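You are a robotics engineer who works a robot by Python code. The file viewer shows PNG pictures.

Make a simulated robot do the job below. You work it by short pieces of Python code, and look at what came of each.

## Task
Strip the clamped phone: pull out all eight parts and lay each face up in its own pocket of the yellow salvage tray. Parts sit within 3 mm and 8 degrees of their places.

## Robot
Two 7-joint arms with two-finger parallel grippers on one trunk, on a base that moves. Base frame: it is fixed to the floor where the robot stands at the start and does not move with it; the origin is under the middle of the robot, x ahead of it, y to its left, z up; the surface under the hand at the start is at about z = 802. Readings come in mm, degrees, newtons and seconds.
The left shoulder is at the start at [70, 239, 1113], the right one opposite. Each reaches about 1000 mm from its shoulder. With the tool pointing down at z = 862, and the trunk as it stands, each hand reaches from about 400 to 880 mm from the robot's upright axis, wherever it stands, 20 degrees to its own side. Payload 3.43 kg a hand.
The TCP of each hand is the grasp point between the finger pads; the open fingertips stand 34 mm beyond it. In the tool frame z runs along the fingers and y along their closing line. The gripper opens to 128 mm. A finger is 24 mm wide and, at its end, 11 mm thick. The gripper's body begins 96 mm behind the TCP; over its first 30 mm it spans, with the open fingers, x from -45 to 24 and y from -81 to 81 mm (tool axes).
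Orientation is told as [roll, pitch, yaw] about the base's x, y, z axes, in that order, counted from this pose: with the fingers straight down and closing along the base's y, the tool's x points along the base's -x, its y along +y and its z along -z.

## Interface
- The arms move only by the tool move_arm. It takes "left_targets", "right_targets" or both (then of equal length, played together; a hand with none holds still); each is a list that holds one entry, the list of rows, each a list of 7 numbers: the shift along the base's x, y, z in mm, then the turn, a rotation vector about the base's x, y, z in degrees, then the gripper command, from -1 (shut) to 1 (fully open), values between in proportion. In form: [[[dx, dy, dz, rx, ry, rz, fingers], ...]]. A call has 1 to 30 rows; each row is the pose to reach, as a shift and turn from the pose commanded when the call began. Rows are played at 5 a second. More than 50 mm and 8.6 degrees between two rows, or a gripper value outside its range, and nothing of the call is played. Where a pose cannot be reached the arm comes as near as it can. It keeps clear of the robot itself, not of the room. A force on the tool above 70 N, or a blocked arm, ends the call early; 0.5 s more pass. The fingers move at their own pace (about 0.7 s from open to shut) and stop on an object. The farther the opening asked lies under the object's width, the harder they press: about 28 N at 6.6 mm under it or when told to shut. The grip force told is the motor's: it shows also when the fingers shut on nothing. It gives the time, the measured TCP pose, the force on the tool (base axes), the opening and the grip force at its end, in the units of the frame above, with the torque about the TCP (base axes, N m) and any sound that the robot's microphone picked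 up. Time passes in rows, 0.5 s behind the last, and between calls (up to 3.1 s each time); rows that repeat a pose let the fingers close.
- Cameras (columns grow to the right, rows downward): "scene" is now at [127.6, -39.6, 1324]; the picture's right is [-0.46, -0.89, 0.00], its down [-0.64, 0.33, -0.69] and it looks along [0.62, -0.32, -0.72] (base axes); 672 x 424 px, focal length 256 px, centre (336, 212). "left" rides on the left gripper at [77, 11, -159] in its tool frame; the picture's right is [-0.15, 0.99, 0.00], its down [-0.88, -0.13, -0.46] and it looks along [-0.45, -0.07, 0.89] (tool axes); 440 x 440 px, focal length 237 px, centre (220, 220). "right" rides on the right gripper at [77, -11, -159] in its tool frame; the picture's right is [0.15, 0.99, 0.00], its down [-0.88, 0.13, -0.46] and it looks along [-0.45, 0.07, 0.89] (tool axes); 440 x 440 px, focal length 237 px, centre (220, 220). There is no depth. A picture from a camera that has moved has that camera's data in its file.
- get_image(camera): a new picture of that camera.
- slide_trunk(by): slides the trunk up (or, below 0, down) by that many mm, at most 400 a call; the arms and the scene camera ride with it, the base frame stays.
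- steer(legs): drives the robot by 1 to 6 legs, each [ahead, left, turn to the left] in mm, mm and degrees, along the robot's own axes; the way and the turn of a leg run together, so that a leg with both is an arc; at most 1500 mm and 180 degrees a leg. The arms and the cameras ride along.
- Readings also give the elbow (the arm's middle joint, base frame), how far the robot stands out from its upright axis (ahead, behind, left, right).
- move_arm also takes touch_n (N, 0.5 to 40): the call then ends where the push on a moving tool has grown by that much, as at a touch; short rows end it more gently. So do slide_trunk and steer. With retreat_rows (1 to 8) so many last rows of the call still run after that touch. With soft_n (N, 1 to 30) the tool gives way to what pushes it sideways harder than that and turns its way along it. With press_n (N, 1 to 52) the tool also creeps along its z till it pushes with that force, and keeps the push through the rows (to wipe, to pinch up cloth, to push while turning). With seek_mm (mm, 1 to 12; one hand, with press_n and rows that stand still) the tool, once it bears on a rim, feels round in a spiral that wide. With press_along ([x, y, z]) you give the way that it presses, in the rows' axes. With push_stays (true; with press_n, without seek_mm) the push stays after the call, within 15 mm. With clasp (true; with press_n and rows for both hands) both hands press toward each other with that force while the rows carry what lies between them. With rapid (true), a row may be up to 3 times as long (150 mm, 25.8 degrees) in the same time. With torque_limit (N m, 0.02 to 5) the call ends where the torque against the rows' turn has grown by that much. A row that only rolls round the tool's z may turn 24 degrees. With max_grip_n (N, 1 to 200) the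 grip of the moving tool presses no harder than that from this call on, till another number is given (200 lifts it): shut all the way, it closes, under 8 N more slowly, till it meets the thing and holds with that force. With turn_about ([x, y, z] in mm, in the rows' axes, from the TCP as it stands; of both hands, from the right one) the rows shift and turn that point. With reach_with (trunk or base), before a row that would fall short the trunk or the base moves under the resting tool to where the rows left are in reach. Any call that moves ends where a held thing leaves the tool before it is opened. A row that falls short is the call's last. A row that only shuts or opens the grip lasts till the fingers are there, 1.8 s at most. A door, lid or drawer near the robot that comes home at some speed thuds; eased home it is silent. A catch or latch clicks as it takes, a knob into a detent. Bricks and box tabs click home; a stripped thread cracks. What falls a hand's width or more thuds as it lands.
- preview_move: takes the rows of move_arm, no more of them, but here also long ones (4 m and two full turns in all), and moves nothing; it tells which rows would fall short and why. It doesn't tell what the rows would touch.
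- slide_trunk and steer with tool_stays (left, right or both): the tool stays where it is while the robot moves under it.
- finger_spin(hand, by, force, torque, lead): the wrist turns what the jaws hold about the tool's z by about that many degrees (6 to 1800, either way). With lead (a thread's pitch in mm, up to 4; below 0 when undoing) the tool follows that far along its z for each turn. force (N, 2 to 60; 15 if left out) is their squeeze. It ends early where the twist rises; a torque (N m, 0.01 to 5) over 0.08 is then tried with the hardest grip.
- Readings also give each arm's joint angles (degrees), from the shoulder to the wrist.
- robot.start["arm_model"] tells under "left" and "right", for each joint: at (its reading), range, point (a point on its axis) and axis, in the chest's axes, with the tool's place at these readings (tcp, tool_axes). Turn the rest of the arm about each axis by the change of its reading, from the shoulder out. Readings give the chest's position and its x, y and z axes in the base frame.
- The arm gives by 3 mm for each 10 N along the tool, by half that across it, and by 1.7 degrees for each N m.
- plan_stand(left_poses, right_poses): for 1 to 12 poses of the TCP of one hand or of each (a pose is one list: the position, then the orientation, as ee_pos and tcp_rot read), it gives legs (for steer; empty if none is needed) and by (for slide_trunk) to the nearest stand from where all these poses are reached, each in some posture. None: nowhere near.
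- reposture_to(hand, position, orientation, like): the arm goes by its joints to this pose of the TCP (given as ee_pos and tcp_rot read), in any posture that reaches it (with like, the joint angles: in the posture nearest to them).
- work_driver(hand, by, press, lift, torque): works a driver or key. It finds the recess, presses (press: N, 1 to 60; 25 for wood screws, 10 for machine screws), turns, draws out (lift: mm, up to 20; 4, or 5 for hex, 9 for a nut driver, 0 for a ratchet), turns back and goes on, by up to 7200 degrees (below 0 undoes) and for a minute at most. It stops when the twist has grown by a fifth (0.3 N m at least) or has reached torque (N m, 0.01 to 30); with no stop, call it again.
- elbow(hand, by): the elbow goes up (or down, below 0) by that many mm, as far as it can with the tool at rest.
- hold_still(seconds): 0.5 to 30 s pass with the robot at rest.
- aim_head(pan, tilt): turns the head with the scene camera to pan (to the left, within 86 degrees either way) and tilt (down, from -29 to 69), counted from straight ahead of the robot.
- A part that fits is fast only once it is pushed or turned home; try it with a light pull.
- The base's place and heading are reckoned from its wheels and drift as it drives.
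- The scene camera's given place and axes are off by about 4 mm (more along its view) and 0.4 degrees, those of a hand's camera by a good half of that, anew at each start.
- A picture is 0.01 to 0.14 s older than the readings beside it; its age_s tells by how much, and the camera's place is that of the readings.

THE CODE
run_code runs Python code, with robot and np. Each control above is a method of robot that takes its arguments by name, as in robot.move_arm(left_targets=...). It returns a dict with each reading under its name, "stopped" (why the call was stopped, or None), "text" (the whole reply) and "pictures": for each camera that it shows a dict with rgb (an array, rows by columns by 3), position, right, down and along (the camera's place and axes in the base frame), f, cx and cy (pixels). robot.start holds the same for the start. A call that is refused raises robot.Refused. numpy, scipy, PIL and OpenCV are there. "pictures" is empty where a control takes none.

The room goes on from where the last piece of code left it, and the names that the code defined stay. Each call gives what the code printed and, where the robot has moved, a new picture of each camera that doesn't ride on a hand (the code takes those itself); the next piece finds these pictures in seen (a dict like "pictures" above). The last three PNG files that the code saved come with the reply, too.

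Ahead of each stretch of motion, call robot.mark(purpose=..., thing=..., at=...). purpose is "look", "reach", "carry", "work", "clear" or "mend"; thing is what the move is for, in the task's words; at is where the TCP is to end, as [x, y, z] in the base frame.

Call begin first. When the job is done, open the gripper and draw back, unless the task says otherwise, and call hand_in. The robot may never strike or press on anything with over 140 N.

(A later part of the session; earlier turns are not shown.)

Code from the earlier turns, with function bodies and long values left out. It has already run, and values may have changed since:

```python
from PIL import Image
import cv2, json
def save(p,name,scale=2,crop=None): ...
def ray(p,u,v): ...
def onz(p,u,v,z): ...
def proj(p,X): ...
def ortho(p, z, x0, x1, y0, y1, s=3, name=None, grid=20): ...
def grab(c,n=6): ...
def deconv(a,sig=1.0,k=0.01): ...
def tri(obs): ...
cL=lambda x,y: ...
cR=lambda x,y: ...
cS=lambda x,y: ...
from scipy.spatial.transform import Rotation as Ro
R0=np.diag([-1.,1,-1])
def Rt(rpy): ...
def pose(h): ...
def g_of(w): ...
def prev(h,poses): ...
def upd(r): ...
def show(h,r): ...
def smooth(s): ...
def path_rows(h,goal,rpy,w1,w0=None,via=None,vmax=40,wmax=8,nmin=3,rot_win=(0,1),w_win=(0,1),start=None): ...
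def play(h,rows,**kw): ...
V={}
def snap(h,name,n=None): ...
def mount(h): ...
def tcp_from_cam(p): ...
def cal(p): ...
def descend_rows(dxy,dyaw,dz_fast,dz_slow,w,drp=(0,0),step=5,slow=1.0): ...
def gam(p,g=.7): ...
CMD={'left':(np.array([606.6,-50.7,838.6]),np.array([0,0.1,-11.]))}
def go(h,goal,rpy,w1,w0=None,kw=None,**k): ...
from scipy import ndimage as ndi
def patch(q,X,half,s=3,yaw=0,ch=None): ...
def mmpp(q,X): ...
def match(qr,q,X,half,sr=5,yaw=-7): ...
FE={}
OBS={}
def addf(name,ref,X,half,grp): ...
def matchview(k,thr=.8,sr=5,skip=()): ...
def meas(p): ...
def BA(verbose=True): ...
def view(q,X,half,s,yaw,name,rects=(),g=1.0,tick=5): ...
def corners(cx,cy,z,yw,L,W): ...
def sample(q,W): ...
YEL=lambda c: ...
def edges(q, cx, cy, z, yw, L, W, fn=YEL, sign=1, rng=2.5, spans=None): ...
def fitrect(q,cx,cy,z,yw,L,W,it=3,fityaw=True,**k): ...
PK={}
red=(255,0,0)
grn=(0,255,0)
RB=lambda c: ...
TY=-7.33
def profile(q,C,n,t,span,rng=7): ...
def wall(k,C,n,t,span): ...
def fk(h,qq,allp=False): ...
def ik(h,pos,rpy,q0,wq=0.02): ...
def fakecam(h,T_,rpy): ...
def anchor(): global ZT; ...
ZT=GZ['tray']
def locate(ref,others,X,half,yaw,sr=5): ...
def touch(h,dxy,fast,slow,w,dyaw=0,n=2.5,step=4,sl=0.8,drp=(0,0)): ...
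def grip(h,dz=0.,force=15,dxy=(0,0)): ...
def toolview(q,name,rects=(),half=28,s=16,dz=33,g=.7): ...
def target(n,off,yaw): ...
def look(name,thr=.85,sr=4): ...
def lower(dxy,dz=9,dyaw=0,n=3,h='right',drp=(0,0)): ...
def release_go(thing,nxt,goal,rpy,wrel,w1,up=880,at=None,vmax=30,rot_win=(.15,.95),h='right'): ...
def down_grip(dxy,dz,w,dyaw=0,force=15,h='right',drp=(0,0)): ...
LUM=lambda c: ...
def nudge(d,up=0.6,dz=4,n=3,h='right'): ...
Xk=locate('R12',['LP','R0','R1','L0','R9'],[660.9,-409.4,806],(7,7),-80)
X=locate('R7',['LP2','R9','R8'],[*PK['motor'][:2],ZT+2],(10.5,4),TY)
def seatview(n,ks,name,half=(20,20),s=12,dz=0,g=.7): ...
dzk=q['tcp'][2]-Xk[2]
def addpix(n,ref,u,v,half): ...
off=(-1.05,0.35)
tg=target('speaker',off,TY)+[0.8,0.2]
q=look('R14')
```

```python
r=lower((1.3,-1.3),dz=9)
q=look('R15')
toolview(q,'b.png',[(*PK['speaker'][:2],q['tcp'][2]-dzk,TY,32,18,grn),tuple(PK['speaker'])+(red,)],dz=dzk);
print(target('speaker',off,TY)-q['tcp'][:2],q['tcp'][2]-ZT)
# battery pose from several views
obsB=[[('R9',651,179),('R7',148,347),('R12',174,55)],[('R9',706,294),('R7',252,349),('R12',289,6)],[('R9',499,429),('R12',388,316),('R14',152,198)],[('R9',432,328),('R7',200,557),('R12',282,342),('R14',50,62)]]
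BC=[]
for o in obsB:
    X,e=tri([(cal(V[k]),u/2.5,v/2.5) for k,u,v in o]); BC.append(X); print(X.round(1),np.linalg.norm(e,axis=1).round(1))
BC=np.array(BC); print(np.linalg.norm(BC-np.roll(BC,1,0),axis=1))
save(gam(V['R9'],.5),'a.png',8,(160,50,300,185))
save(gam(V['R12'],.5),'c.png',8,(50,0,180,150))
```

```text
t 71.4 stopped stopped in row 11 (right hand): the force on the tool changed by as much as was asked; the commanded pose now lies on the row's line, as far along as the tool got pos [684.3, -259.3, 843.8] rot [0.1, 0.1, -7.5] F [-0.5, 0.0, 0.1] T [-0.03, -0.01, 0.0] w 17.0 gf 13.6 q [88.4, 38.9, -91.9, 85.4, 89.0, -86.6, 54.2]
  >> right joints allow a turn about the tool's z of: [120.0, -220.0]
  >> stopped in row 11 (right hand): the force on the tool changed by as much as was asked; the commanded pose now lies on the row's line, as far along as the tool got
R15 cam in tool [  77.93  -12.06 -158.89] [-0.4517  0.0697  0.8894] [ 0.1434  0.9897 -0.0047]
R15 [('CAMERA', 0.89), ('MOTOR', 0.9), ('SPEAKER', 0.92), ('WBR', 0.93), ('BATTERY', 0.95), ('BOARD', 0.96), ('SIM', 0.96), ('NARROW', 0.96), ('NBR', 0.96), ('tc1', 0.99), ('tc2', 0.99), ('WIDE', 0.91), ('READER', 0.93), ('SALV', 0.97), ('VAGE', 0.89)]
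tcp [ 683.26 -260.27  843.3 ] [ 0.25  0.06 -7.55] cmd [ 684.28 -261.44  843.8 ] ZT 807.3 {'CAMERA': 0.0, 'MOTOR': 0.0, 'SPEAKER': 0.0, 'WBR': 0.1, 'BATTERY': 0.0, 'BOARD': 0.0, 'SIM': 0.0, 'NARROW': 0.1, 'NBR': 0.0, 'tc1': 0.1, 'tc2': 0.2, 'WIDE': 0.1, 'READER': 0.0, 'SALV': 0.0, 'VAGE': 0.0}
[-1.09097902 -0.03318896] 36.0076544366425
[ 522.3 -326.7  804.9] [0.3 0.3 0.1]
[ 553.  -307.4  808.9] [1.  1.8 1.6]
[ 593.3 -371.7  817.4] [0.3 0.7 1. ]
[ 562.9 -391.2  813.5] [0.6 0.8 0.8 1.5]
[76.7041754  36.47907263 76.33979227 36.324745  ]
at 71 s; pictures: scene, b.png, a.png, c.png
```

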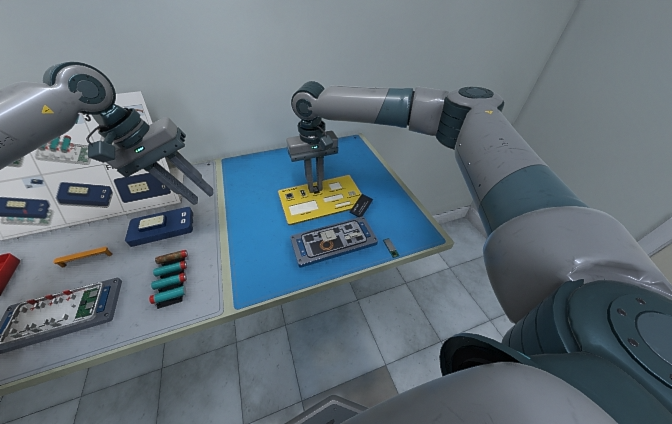

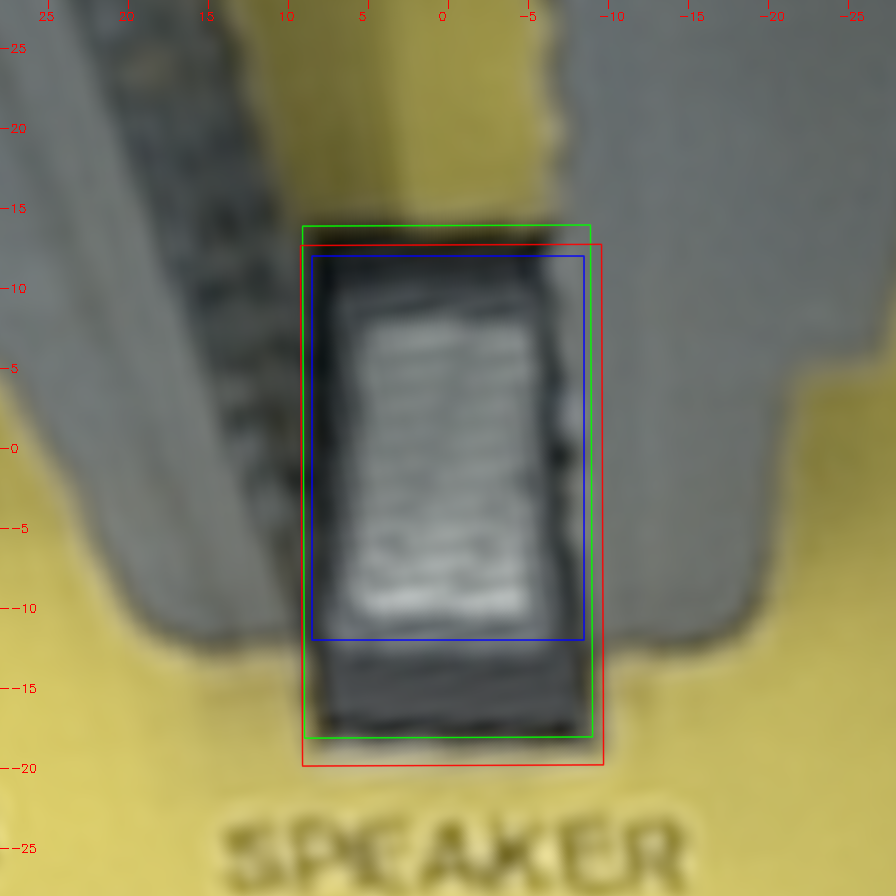

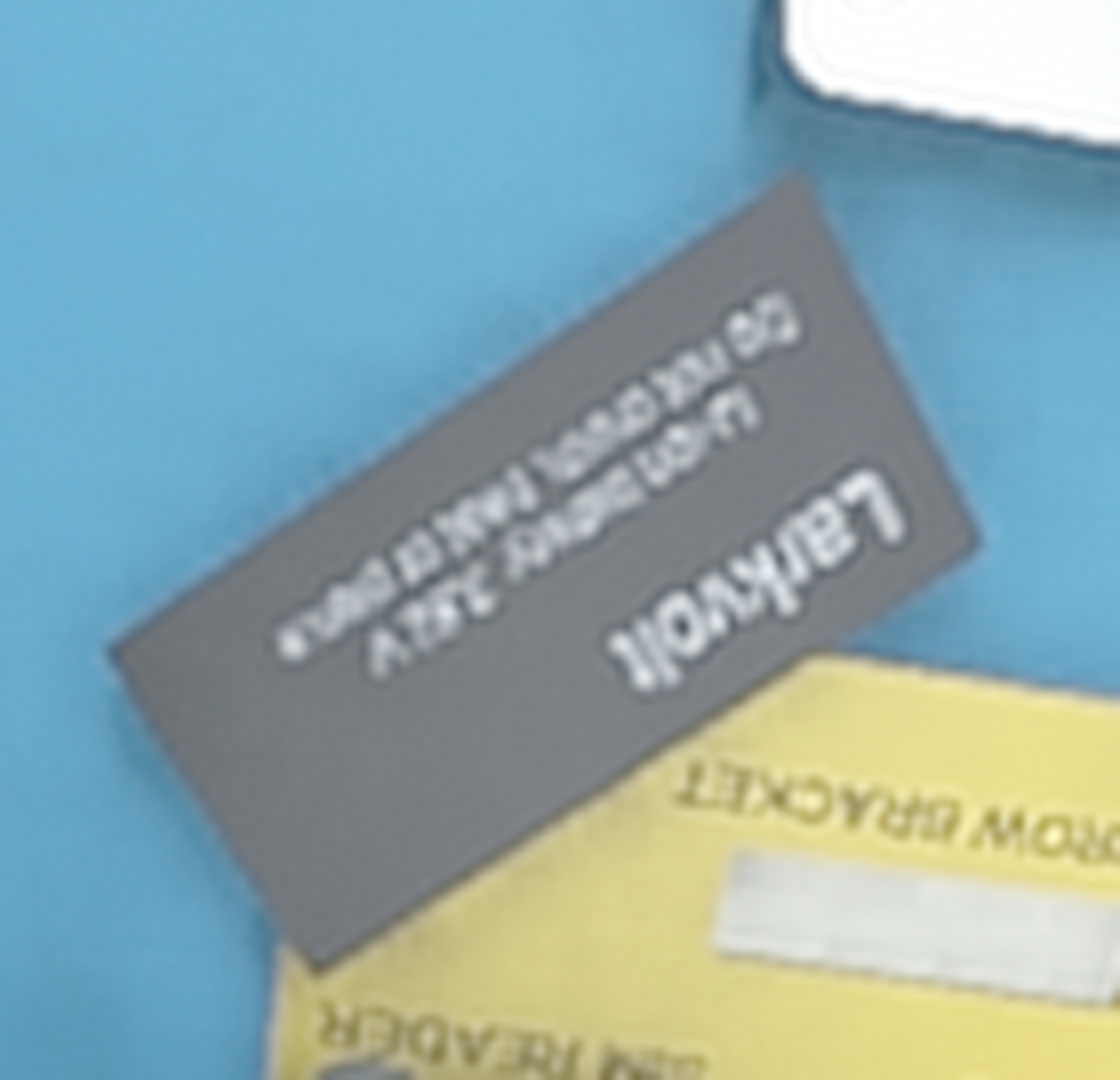

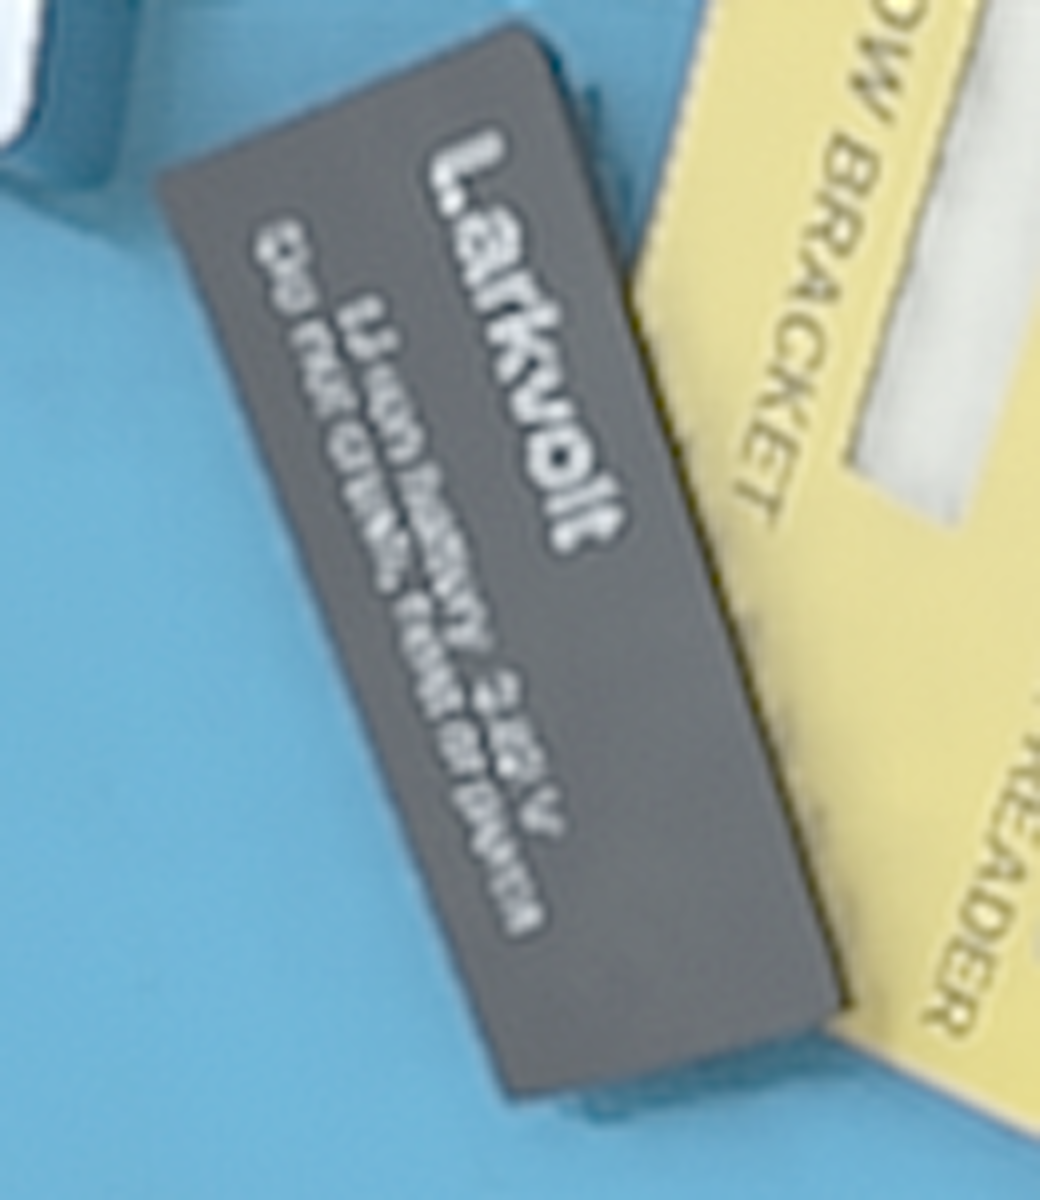

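```python
from scipy.optimize import minimize
Cb=BC.mean(0); A_=(BC[2]+BC[3]-BC[0]-BC[1]); A_/=np.linalg.norm(A_); B_=(BC[1]+BC[2]-BC[0]-BC[3]); N_=np.cross(A_,B_); N_/=np.linalg.norm(N_); B_=np.cross(N_,A_)
def ppatch(q,C,A,B,half,s):
    a=(half[0]-(np.arange(int(2*half[0]*s))+.5)/s); b=(half[1]-(np.arange(int(2*half[1]*s))+.5)/s)
    return sample(q,C+a[:,None,None]*A+b[None,:,None]*B)
Qs=[cal(V[k]) for k in('R9','R12','R7','LP')]
def frame(x):
    Rr=Ro.from_rotvec(A_*x[1]+B_*x[2],degrees=True).as_matrix(); return Cb+N_*x[0],Rr@A_,Rr@B_
def cost(x):
    I=[ndi.gaussian_filter(ppatch(q,*frame(x),(35,15),2).mean(2),1.5).ravel() for q in Qs]
    return -np.corrcoef(I).sum()
s=minimize(cost,[0,0,0],method='Nelder-Mead',options=dict(initial_simplex=np.vstack([np.zeros(3),np.eye(3)*.7]),xatol=.02)); print(s.x,s.fun)
Cb,A_,B_=frame(s.x); N_=np.cross(A_,B_); print(Cb,A_,B_,N_)
def pview(q,C,A,B,half,s,rects=(),g=.5):
    im=np.ascontiguousarray((255*(np.clip(ppatch(q,C,A,B,half,s),0,255)/255)**g).astype(np.uint8))
    for (a,b,L,W,col) in rects:
        cv2.rectangle(im,(int((half[1]-b-W/2)*s),int((half[0]-a-L/2)*s)),(int((half[1]-b+W/2)*s),int((half[0]-a+L/2)*s)),col,1)
    for a in np.arange(-(half[0]//5)*5,half[0],5):
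        r_=int((half[0]-a)*s); cv2.line(im,(0,r_),(8,r_),red,1); cv2.putText(im,'%d'%a,(10,r_+4),0,0.4,red,1)
    for b in np.arange(-(half[1]//5)*5,half[1],5):
        c_=int((half[1]-b)*s); cv2.line(im,(c_,0),(c_,8),red,1); cv2.putText(im,'%d'%b,(c_-10,20),0,0.4,red,1)
    return im
Image.fromarray(np.hstack([pview(q,Cb,A_,B_,(45,25),9,[(0,0,77,37,grn)]) for q in Qs[:3]])).save('a.png')
Rb=np.stack([-A_,B_,-N_],1); rpyB=Ro.from_matrix(Rb@R0).as_euler('xyz',degrees=True); print(rpyB)
G=Cb+N_*32.9-B_*0.4
r=release_go('speaker','battery',G+N_*12,rpyB,26,50,up=880,at=list(G))
q=look('R16'); save(q,'r.png',2.5)
d=G-q['tcp']; print('to go (a,b,n)',d@A_,d@B_,d@N_)
Image.fromarray(pview(q,Cb,A_,B_,(45,40),11,[(0,0,77,37,grn)])).save('b.png')
```

```text
[ 0.70607627  1.59309527 -0.05047385] -15.497369975779318
[ 557.77718215 -349.25242167  811.88910401] [ 0.52801812 -0.84170385  0.11283393] [0.83131492 0.53944401 0.1338494 ] [-0.17352914  0.02312562  0.98455718]
[  7.74183186  -6.47870493 -57.89910647]
t 72.5 stopped None pos [684.6, -260.1, 843.4] rot [-0.1, 0.3, -7.1] F [0.1, -0.2, -1.0] T [-0.01, -0.03, 0.03] w 26.0 gf 0.0 q [88.5, 38.6, -92.0, 85.2, 89.0, -87.1, 53.7]
  >> right joints allow a turn about the tool's z of: [120.0, -220.0]
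t 75.1 stopped None pos [549.6, -348.4, 854.5] rot [7.6, -6.5, -57.8] F [0.3, 0.0, 0.0] T [-0.01, 0.01, 0.0] w 50.5 gf 0.2 q [87.5, 62.9, -90.5, 119.8, 78.3, -83.8, 115.0]
  >> right joints allow a turn about the tool's z of: [60.0, -280.0]
R16 cam in tool [  77.35  -12.8  -159.05] [-0.4492  0.067   0.891 ] [1.481e-01 9.890e-01 2.000e-04]
R16 [('MOTOR', 0.9), ('SPEAKER', 0.95), ('BATTERY', 0.91), ('BOARD', 0.95), ('NARROW', 0.95), ('NBR', 0.91), ('WIDE', 0.93)]
tcp [ 549.24 -348.27  854.78] [  7.63  -6.47 -57.73] cmd [ 549.65 -348.43  856.04] ZT 807.2 {'MOTOR': 0.1, 'SPEAKER': 0.0, 'BATTERY': 0.1, 'BOARD': 0.0, 'NARROW': 0.1, 'NBR': 0.1, 'WIDE': 0.0}
to go (a,b,n) 0.4971712849170606 0.4218596791483438 -10.834255464857952
at 75 s; pictures: scene, a.png, r.png, b.png
```

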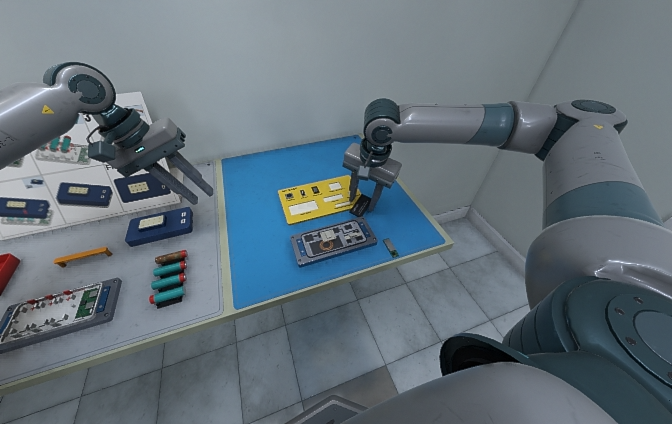

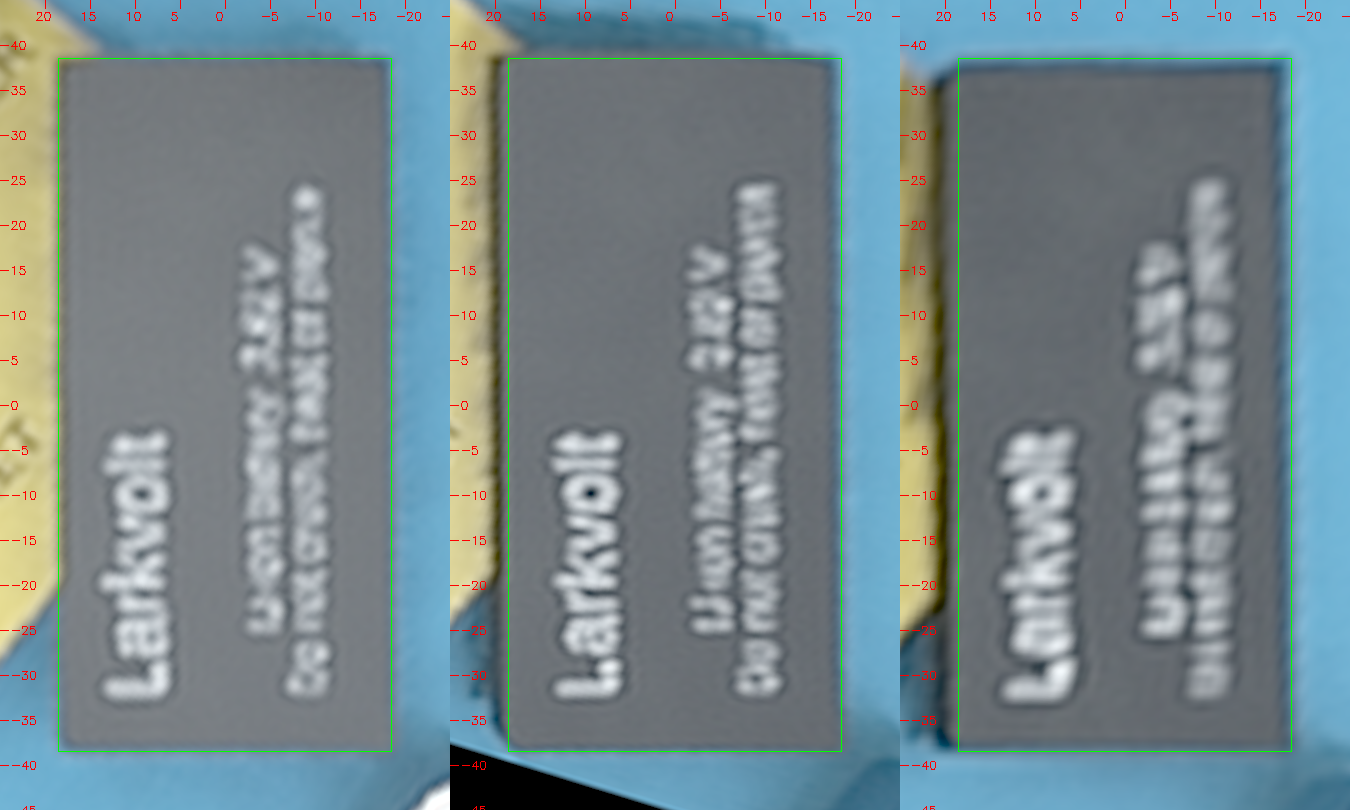

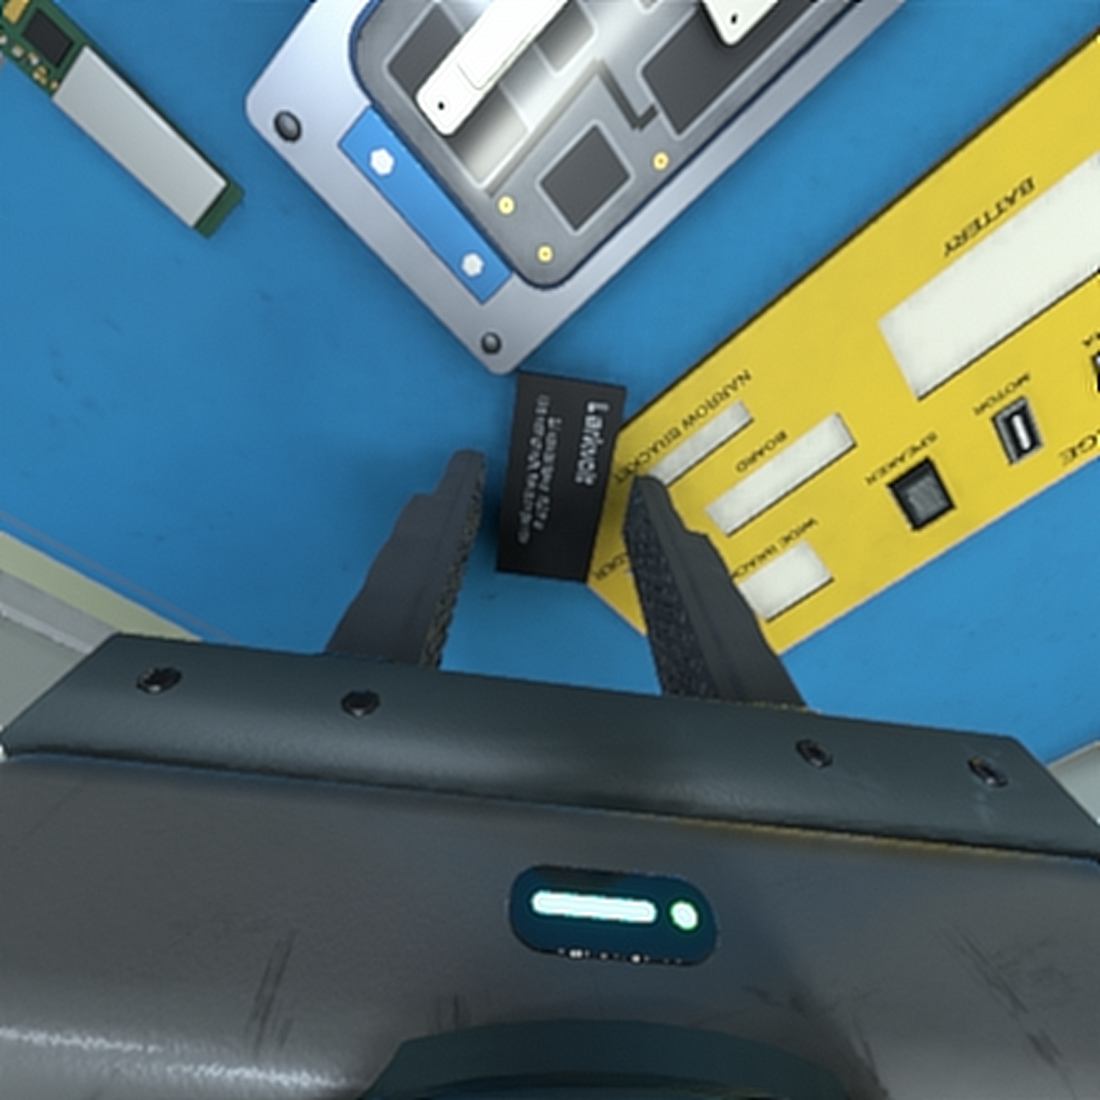

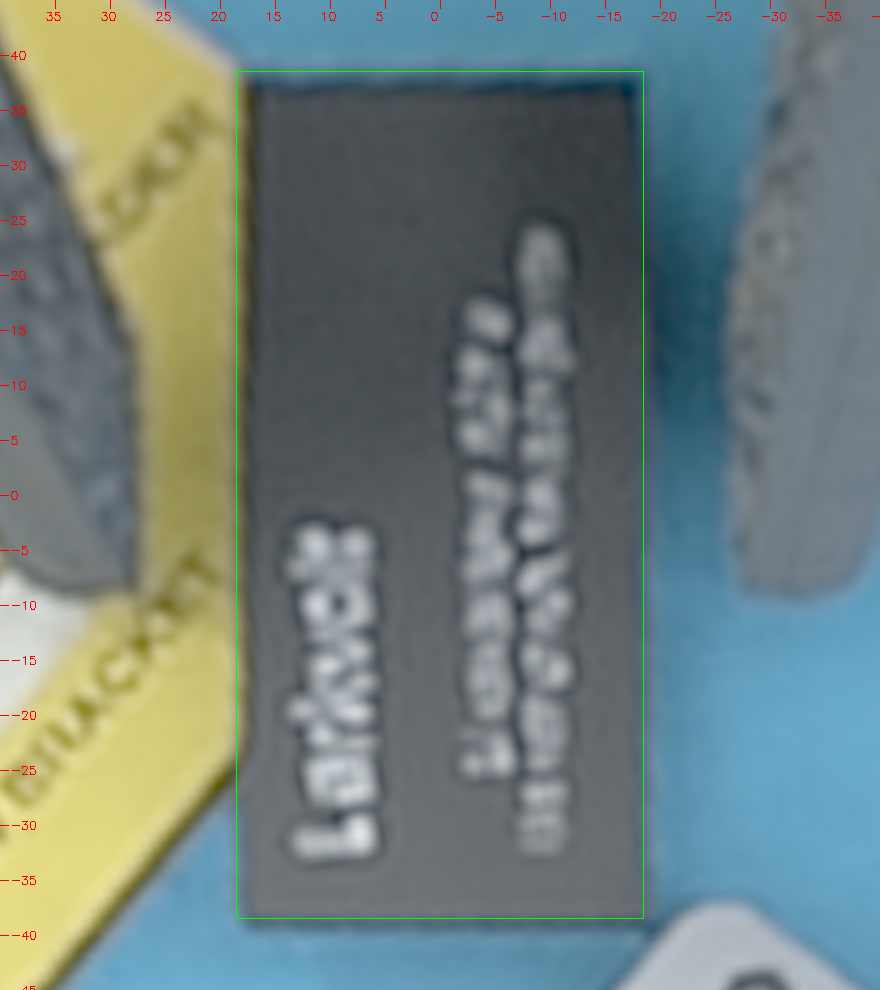

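```python
dv=-N_*10.9+B_*0.1
rows=[[*(float(x) for x in dv*t),0,0,0,g_of(50)] for t in(.25,.6,.9,1)]; rows+=[rows[-1][:6]+[-1]]*2
r=play('right',rows,max_grip_n=12); CMD['right']=(CMD['right'][0]+dv,CMD['right'][1])
q=look('R17')
dzb=(q['tcp']-Cb)@N_; print(dzb)
def handview(q,dz,half,s,rects=(),g=.5):
    return pview(q,q['tcp']+q['R'][:,2]*dz,-q['R'][:,0],q['R'][:,1],half,s,rects,g)
Image.fromarray(handview(q,dzb,(45,40),11,[(0,0,76,36,grn)])).save('b.png')
pl=snap('left','LP3',12); matchview('LP3',sr=3,thr=.9); BA(0); anchor()
save(gam(pl),'a.png',7,(0,100,160,240))
X=locate('R16',['LP3'],[*PK['speaker'][:2],ZT+2.5],(12,6.5),TY); print('speaker',X-PK['speaker'][:3])
seatview('speaker',['R16','LP3'],'c.png',s=15)
```

```text
t 77.5 stopped None pos [551.6, -348.2, 844.1] rot [7.7, -6.5, -57.8] F [0.0, 0.0, -0.6] T [0.01, -0.01, 0.01] w 37.2 gf 10.5 q [86.2, 62.8, -90.8, 119.6, 77.0, -82.8, 115.1]
  >> left_mean force: [0.06, -0.17, -0.18]
  >> right_mean force: [0.2, 0.3, 0.11]
  >> right joints allow a turn about the tool's z of: [60.0, -290.0]
R17 cam in tool [  77.51  -12.6  -159.4 ] [-0.4515  0.0696  0.8895] [ 0.1463  0.9892 -0.0032]
R17 [('MOTOR', 0.9), ('SPEAKER', 0.95), ('BATTERY', 0.92), ('BOARD', 0.95), ('NARROW', 0.96), ('WIDE', 0.92)]
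tcp [ 550.57 -348.34  843.74] [  7.79  -6.54 -57.76] cmd [ 551.63 -348.63  845.32] ZT 807.34 {'MOTOR': 0.0, 'SPEAKER': 0.0, 'BATTERY': 0.0, 'BOARD': 0.1, 'NARROW': 0.1, 'WIDE': 0.0}
32.634269695961486
LP3 cam in tool [  77.09    9.74 -159.71] [-0.4501 -0.0639  0.8908] [-0.1452  0.9894 -0.0024]
LP3 [('CAMERA', 0.91), ('MOTOR', 0.95), ('SPEAKER', 0.93), ('BATTERY', 0.91), ('BOARD', 0.95), ('SIM', 0.94), ('NARROW', 0.95), ('NBR', 0.91), ('tc1', 0.9), ('tc2', 0.97), ('bLN', 0.98), ('bLF', 0.95), ('g1', 0.94), ('g2', 0.94), ('g5', 0.96), ('g6', 0.95), ('g7', 0.96), ('WIDE', 0.94)]
[ 683.48 -259.71  808.3 ] [('LP3', 0.69)] [0.42 0.24]
speaker [2.30821839 0.12045204 0.93031946]
at 78 s; pictures: scene, b.png, a.png, c.png
```

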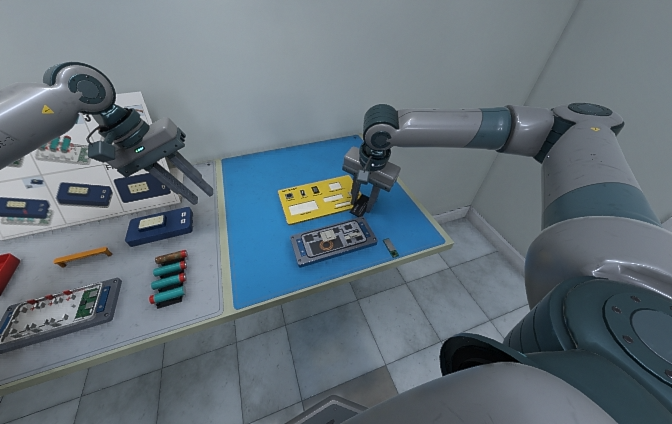

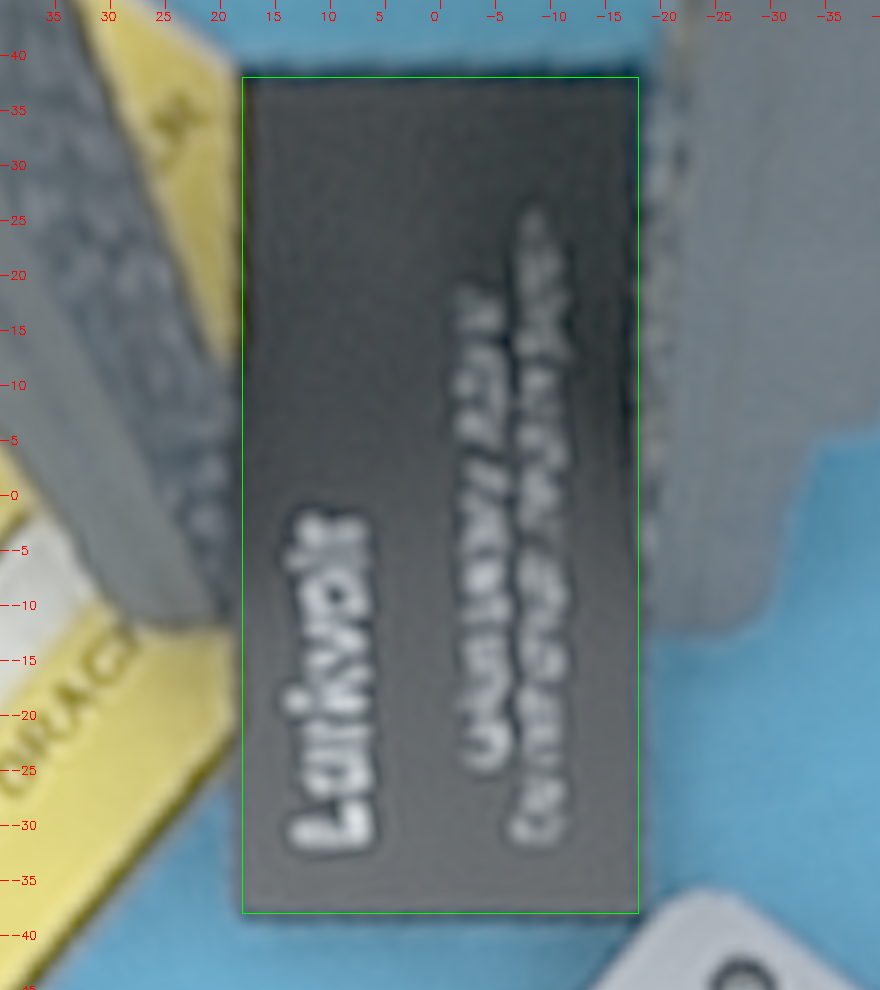

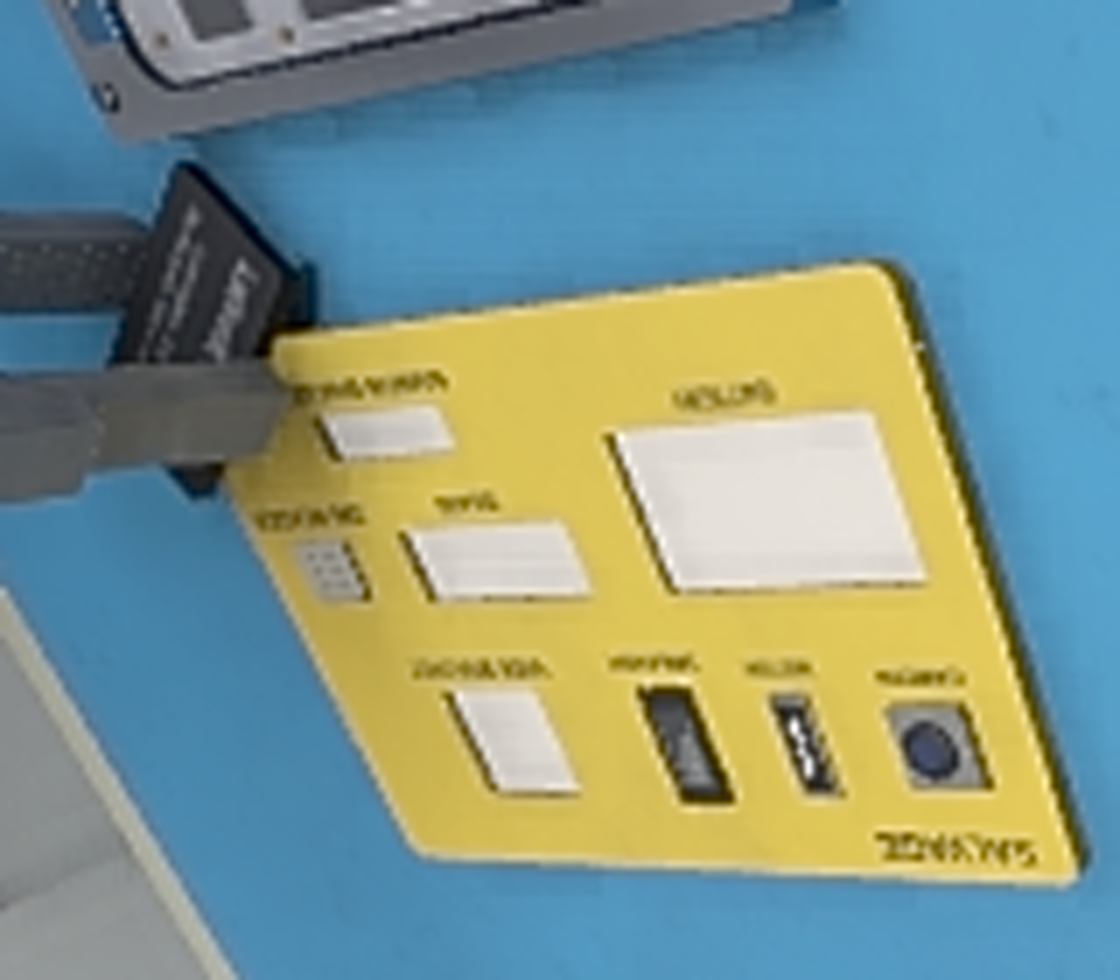

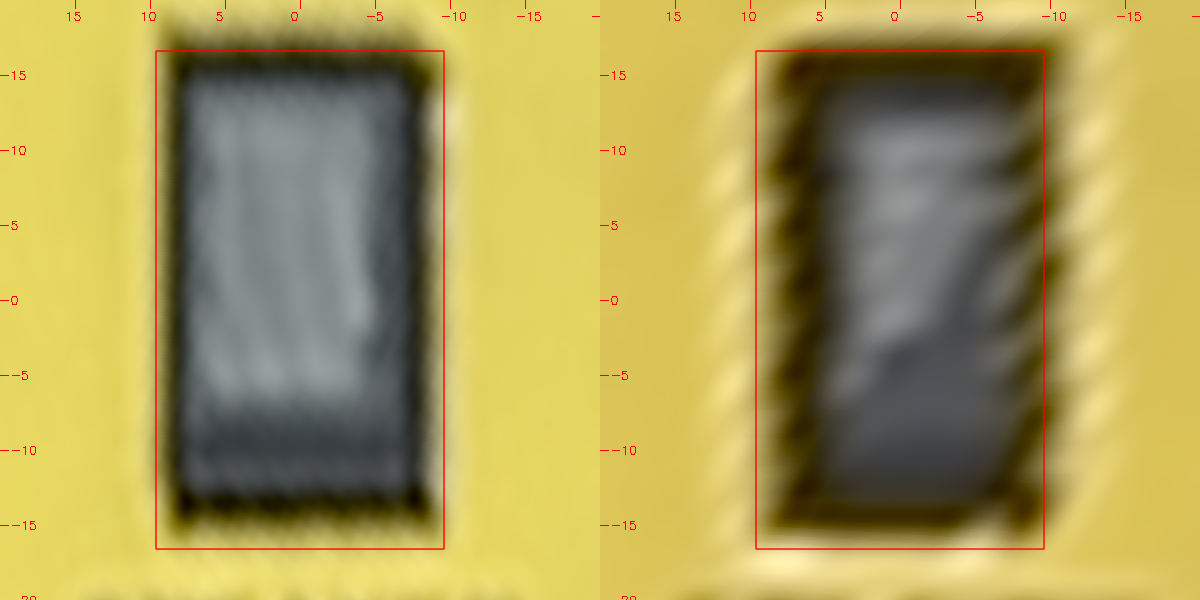

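```python
robot.mark(purpose='carry',thing='battery',at=[628.8,-198.6,843])
off=(0.3,0.15); YB=TY-90; tg=target('battery',off,YB)+[1.1,0]
r=go('right',[*tg,850],[0,0,YB],0,via=[[553,-348.6,895],[tg[0],tg[1],880]],vmax=28,rot_win=(.2,.9))
q=look('R18'); save(q,'r.png',2.5)
def rel(q,n):
    d=PK[n][:3]-q['tcp']; X=q['tcp']+q['R'][:,2]*35; d=PK[n][:2]-X[:2]
    return d@(-q['R'][:2,0]),d@q['R'][:2,1]
a,b=rel(q,'battery'); print(a,b)
Image.fromarray(handview(q,dzb,(45,40),11,[(a,b,77,37,grn)])).save('b.png')
print(target('battery',off,YB)-q['tcp'][:2])
pl=snap('left','LP4',12); matchview('LP4',sr=3,thr=.9); BA(0); anchor()
seatview('speaker',['R18','LP4','R16'],'c.png',half=(22,15),s=15)
```

```text
t 80.7 stopped None pos [629.7, -197.6, 848.2] rot [-0.1, 0.0, -97.2] F [-0.1, 0.2, -0.1] T [0.02, 0.01, 0.0] w 37.2 gf 11.2 q [87.3, 37.4, -89.5, 97.8, 87.5, -89.0, 157.6]
  >> right joints allow a turn about the tool's z of: [10.0, -320.0]
R18 cam in tool [  77.06  -12.63 -160.08] [-0.4507  0.0686  0.89  ] [ 0.1466  0.9892 -0.0019]
R18 [('tc1', 0.99), ('scrFL', 0.9), ('bLN', 0.96), ('bLF', 0.96), ('g2', 0.96), ('g7', 0.94), ('SALV', 0.95)]
tcp [ 629.02 -197.59  848.64] [-4.000e-02  0.000e+00 -9.717e+01] cmd [ 629.65 -198.46  850.  ] ZT 807.38 {'tc1': 0.1, 'scrFL': 0.1, 'bLN': 0.1, 'bLF': 0.2, 'g2': 0.2, 'g7': 0.2, 'SALV': 0.0}
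1.2314121959868485 -0.13391735386443598
[-0.4218283  -0.88299734]
LP4 cam in tool [  77.75   10.47 -158.91] [-0.4478 -0.0653  0.8917] [-1.457e-01  9.893e-01 -7.000e-04]
LP4 [('WBR', 0.91), ('NARROW', 0.94), ('NBR', 0.95), ('bLN', 0.96), ('bLF', 0.93), ('g1', 0.97), ('g2', 0.96), ('g5', 0.96), ('g6', 0.95), ('g7', 0.96), ('WIDE', 0.94)]
at 81 s; pictures: scene, r.png, b.png, c.png
```

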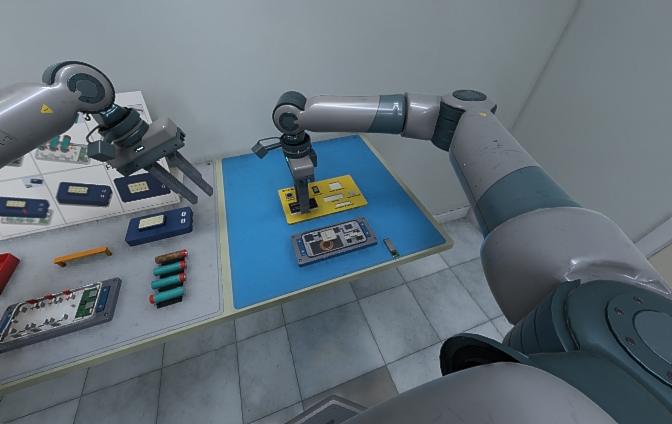

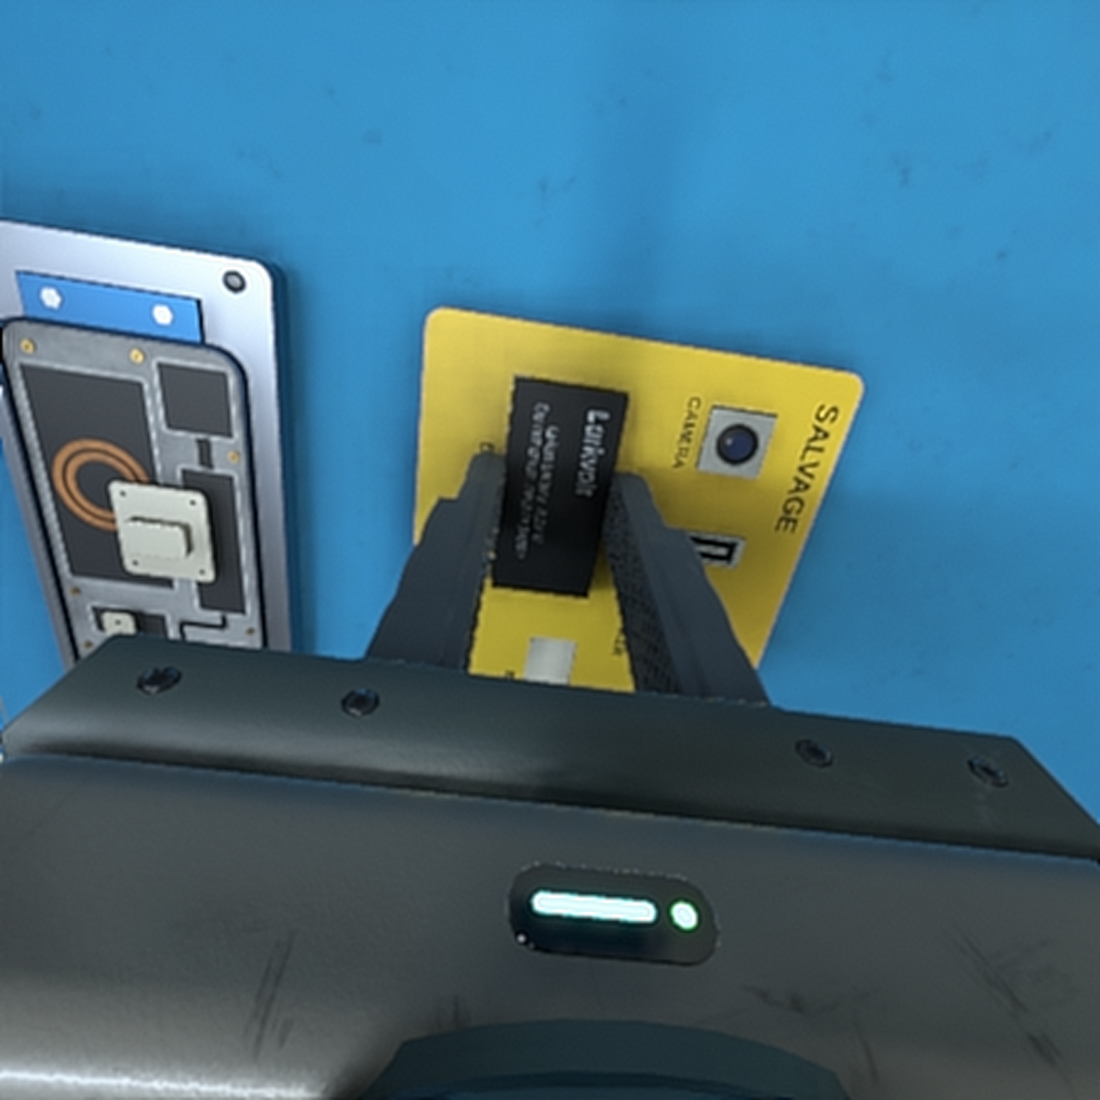

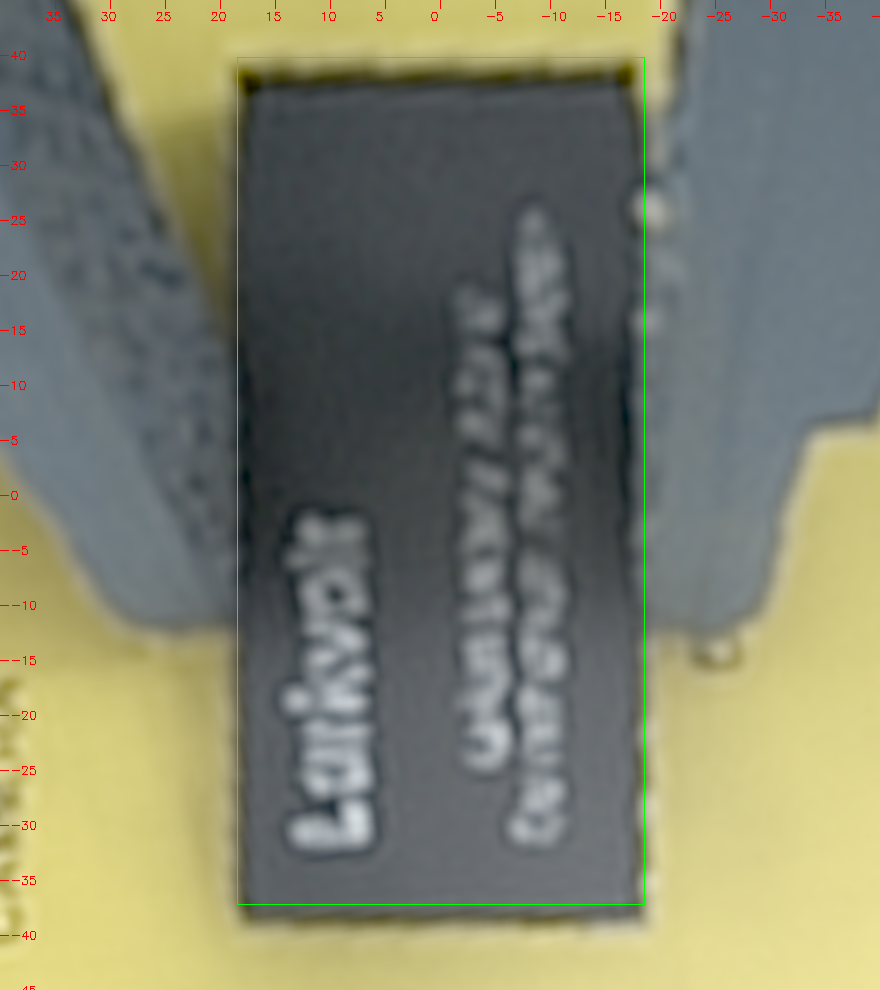

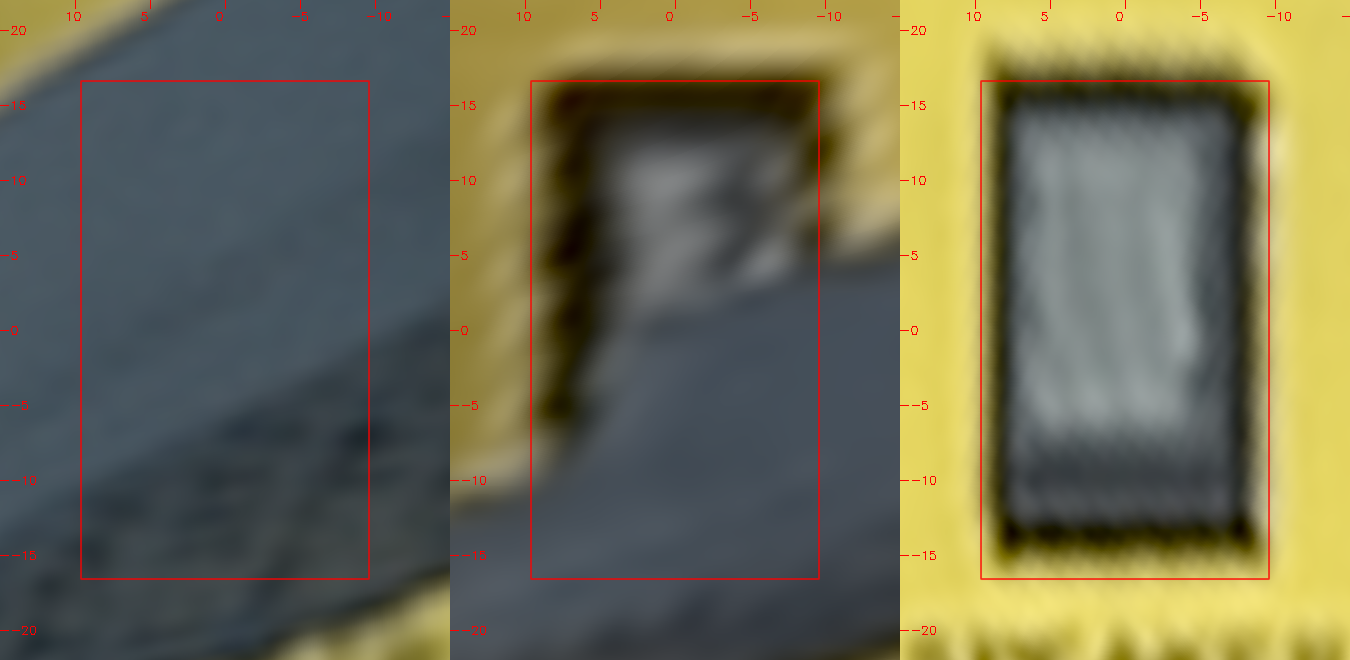

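```python
r=lower((-0.5,-0.8),dz=9,dyaw=-0.15)
q=look('R19')
a,b=rel(q,'battery'); print(a,b)
Image.fromarray(handview(q,dzb,(45,40),11,[(a,b,77,37,grn)])).save('b.png')
print(target('battery',off,YB)-q['tcp'][:2],q['tcp'][2]-ZT)
# brackets
Xw=locate('R19',['R2','R4','LP','L0'],[482,-198.5,823],(2.5,2.5),TY,sr=4)
Xw=locate('R19',['R2','R4','LP','L0'],[505.5,-201.5,823],(2.5,2.5),TY,sr=4)
ims=[view(cal(V[k]),[492.5,-213,Xw[2]],(25,25),9,TY,None,g=1.6) for k in ['R19','R2','LP','L0','R1','R0']]
Image.fromarray(np.vstack([np.hstack(ims[:3]),np.hstack(ims[3:])])).save('a.png')
ims=[view(cal(V[k]),[463,-268,Xw[2]],(17,32),10,TY,None,g=1.6) for k in ['R16','R2','LP','L0','R1','R0']]
Image.fromarray(np.vstack([np.hstack(ims[:2]),np.hstack(ims[2:4]),np.hstack(ims[4:])])).save('c.png')
```

```text
t 83.2 stopped stopped in row 10 (right hand): the force on the tool changed by as much as was asked; the commanded pose now lies on the row's line, as far along as the tool got pos [627.5, -199.5, 842.5] rot [-0.1, 0.0, -97.2] F [0.2, -1.2, 0.5] T [-0.01, -0.01, -0.02] w 37.2 gf 10.9 q [86.8, 37.6, -89.6, 97.9, 87.0, -88.7, 157.5]
  >> right joints allow a turn about the tool's z of: [10.0, -330.0]
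  >> stopped in row 10 (right hand): the force on the tool changed by as much as was asked; the commanded pose now lies on the row's line, as far along as the tool got
R19 cam in tool [  77.52  -10.58 -159.78] [-0.4514  0.0694  0.8897] [ 0.1475  0.9891 -0.0022]
R19 [('tc1', 0.99), ('scrFL', 0.89), ('bLN', 0.96), ('bLF', 0.95), ('g2', 0.93), ('g7', 0.9), ('SALV', 0.94)]
tcp [ 628.46 -199.38  843.1 ] [-4.000e-02 -5.000e-02 -9.716e+01] cmd [ 629.15 -199.26  842.5 ] ZT 807.38 {'tc1': 0.1, 'scrFL': 0.1, 'bLN': 0.1, 'bLF': 0.0, 'g2': 0.1, 'g7': 0.3, 'SALV': 0.0}
-0.6535609498716629 0.14107608232692967
[0.08544725 0.9220246 ] 35.728541956026106
[ 481.39 -198.85  822.39] [('R2', 0.97), ('R4', 0.96), ('LP', 0.87), ('L0', 0.9)] [0.16 0.07 0.39 0.18 0.18]
[ 504.7  -201.78  822.42] [('R2', 0.97), ('R4', 0.96), ('LP', 0.92), ('L0', 0.96)] [0.5  0.06 0.3  0.37 0.12]
at 83 s; pictures: scene, b.png, a.png, c.png
```

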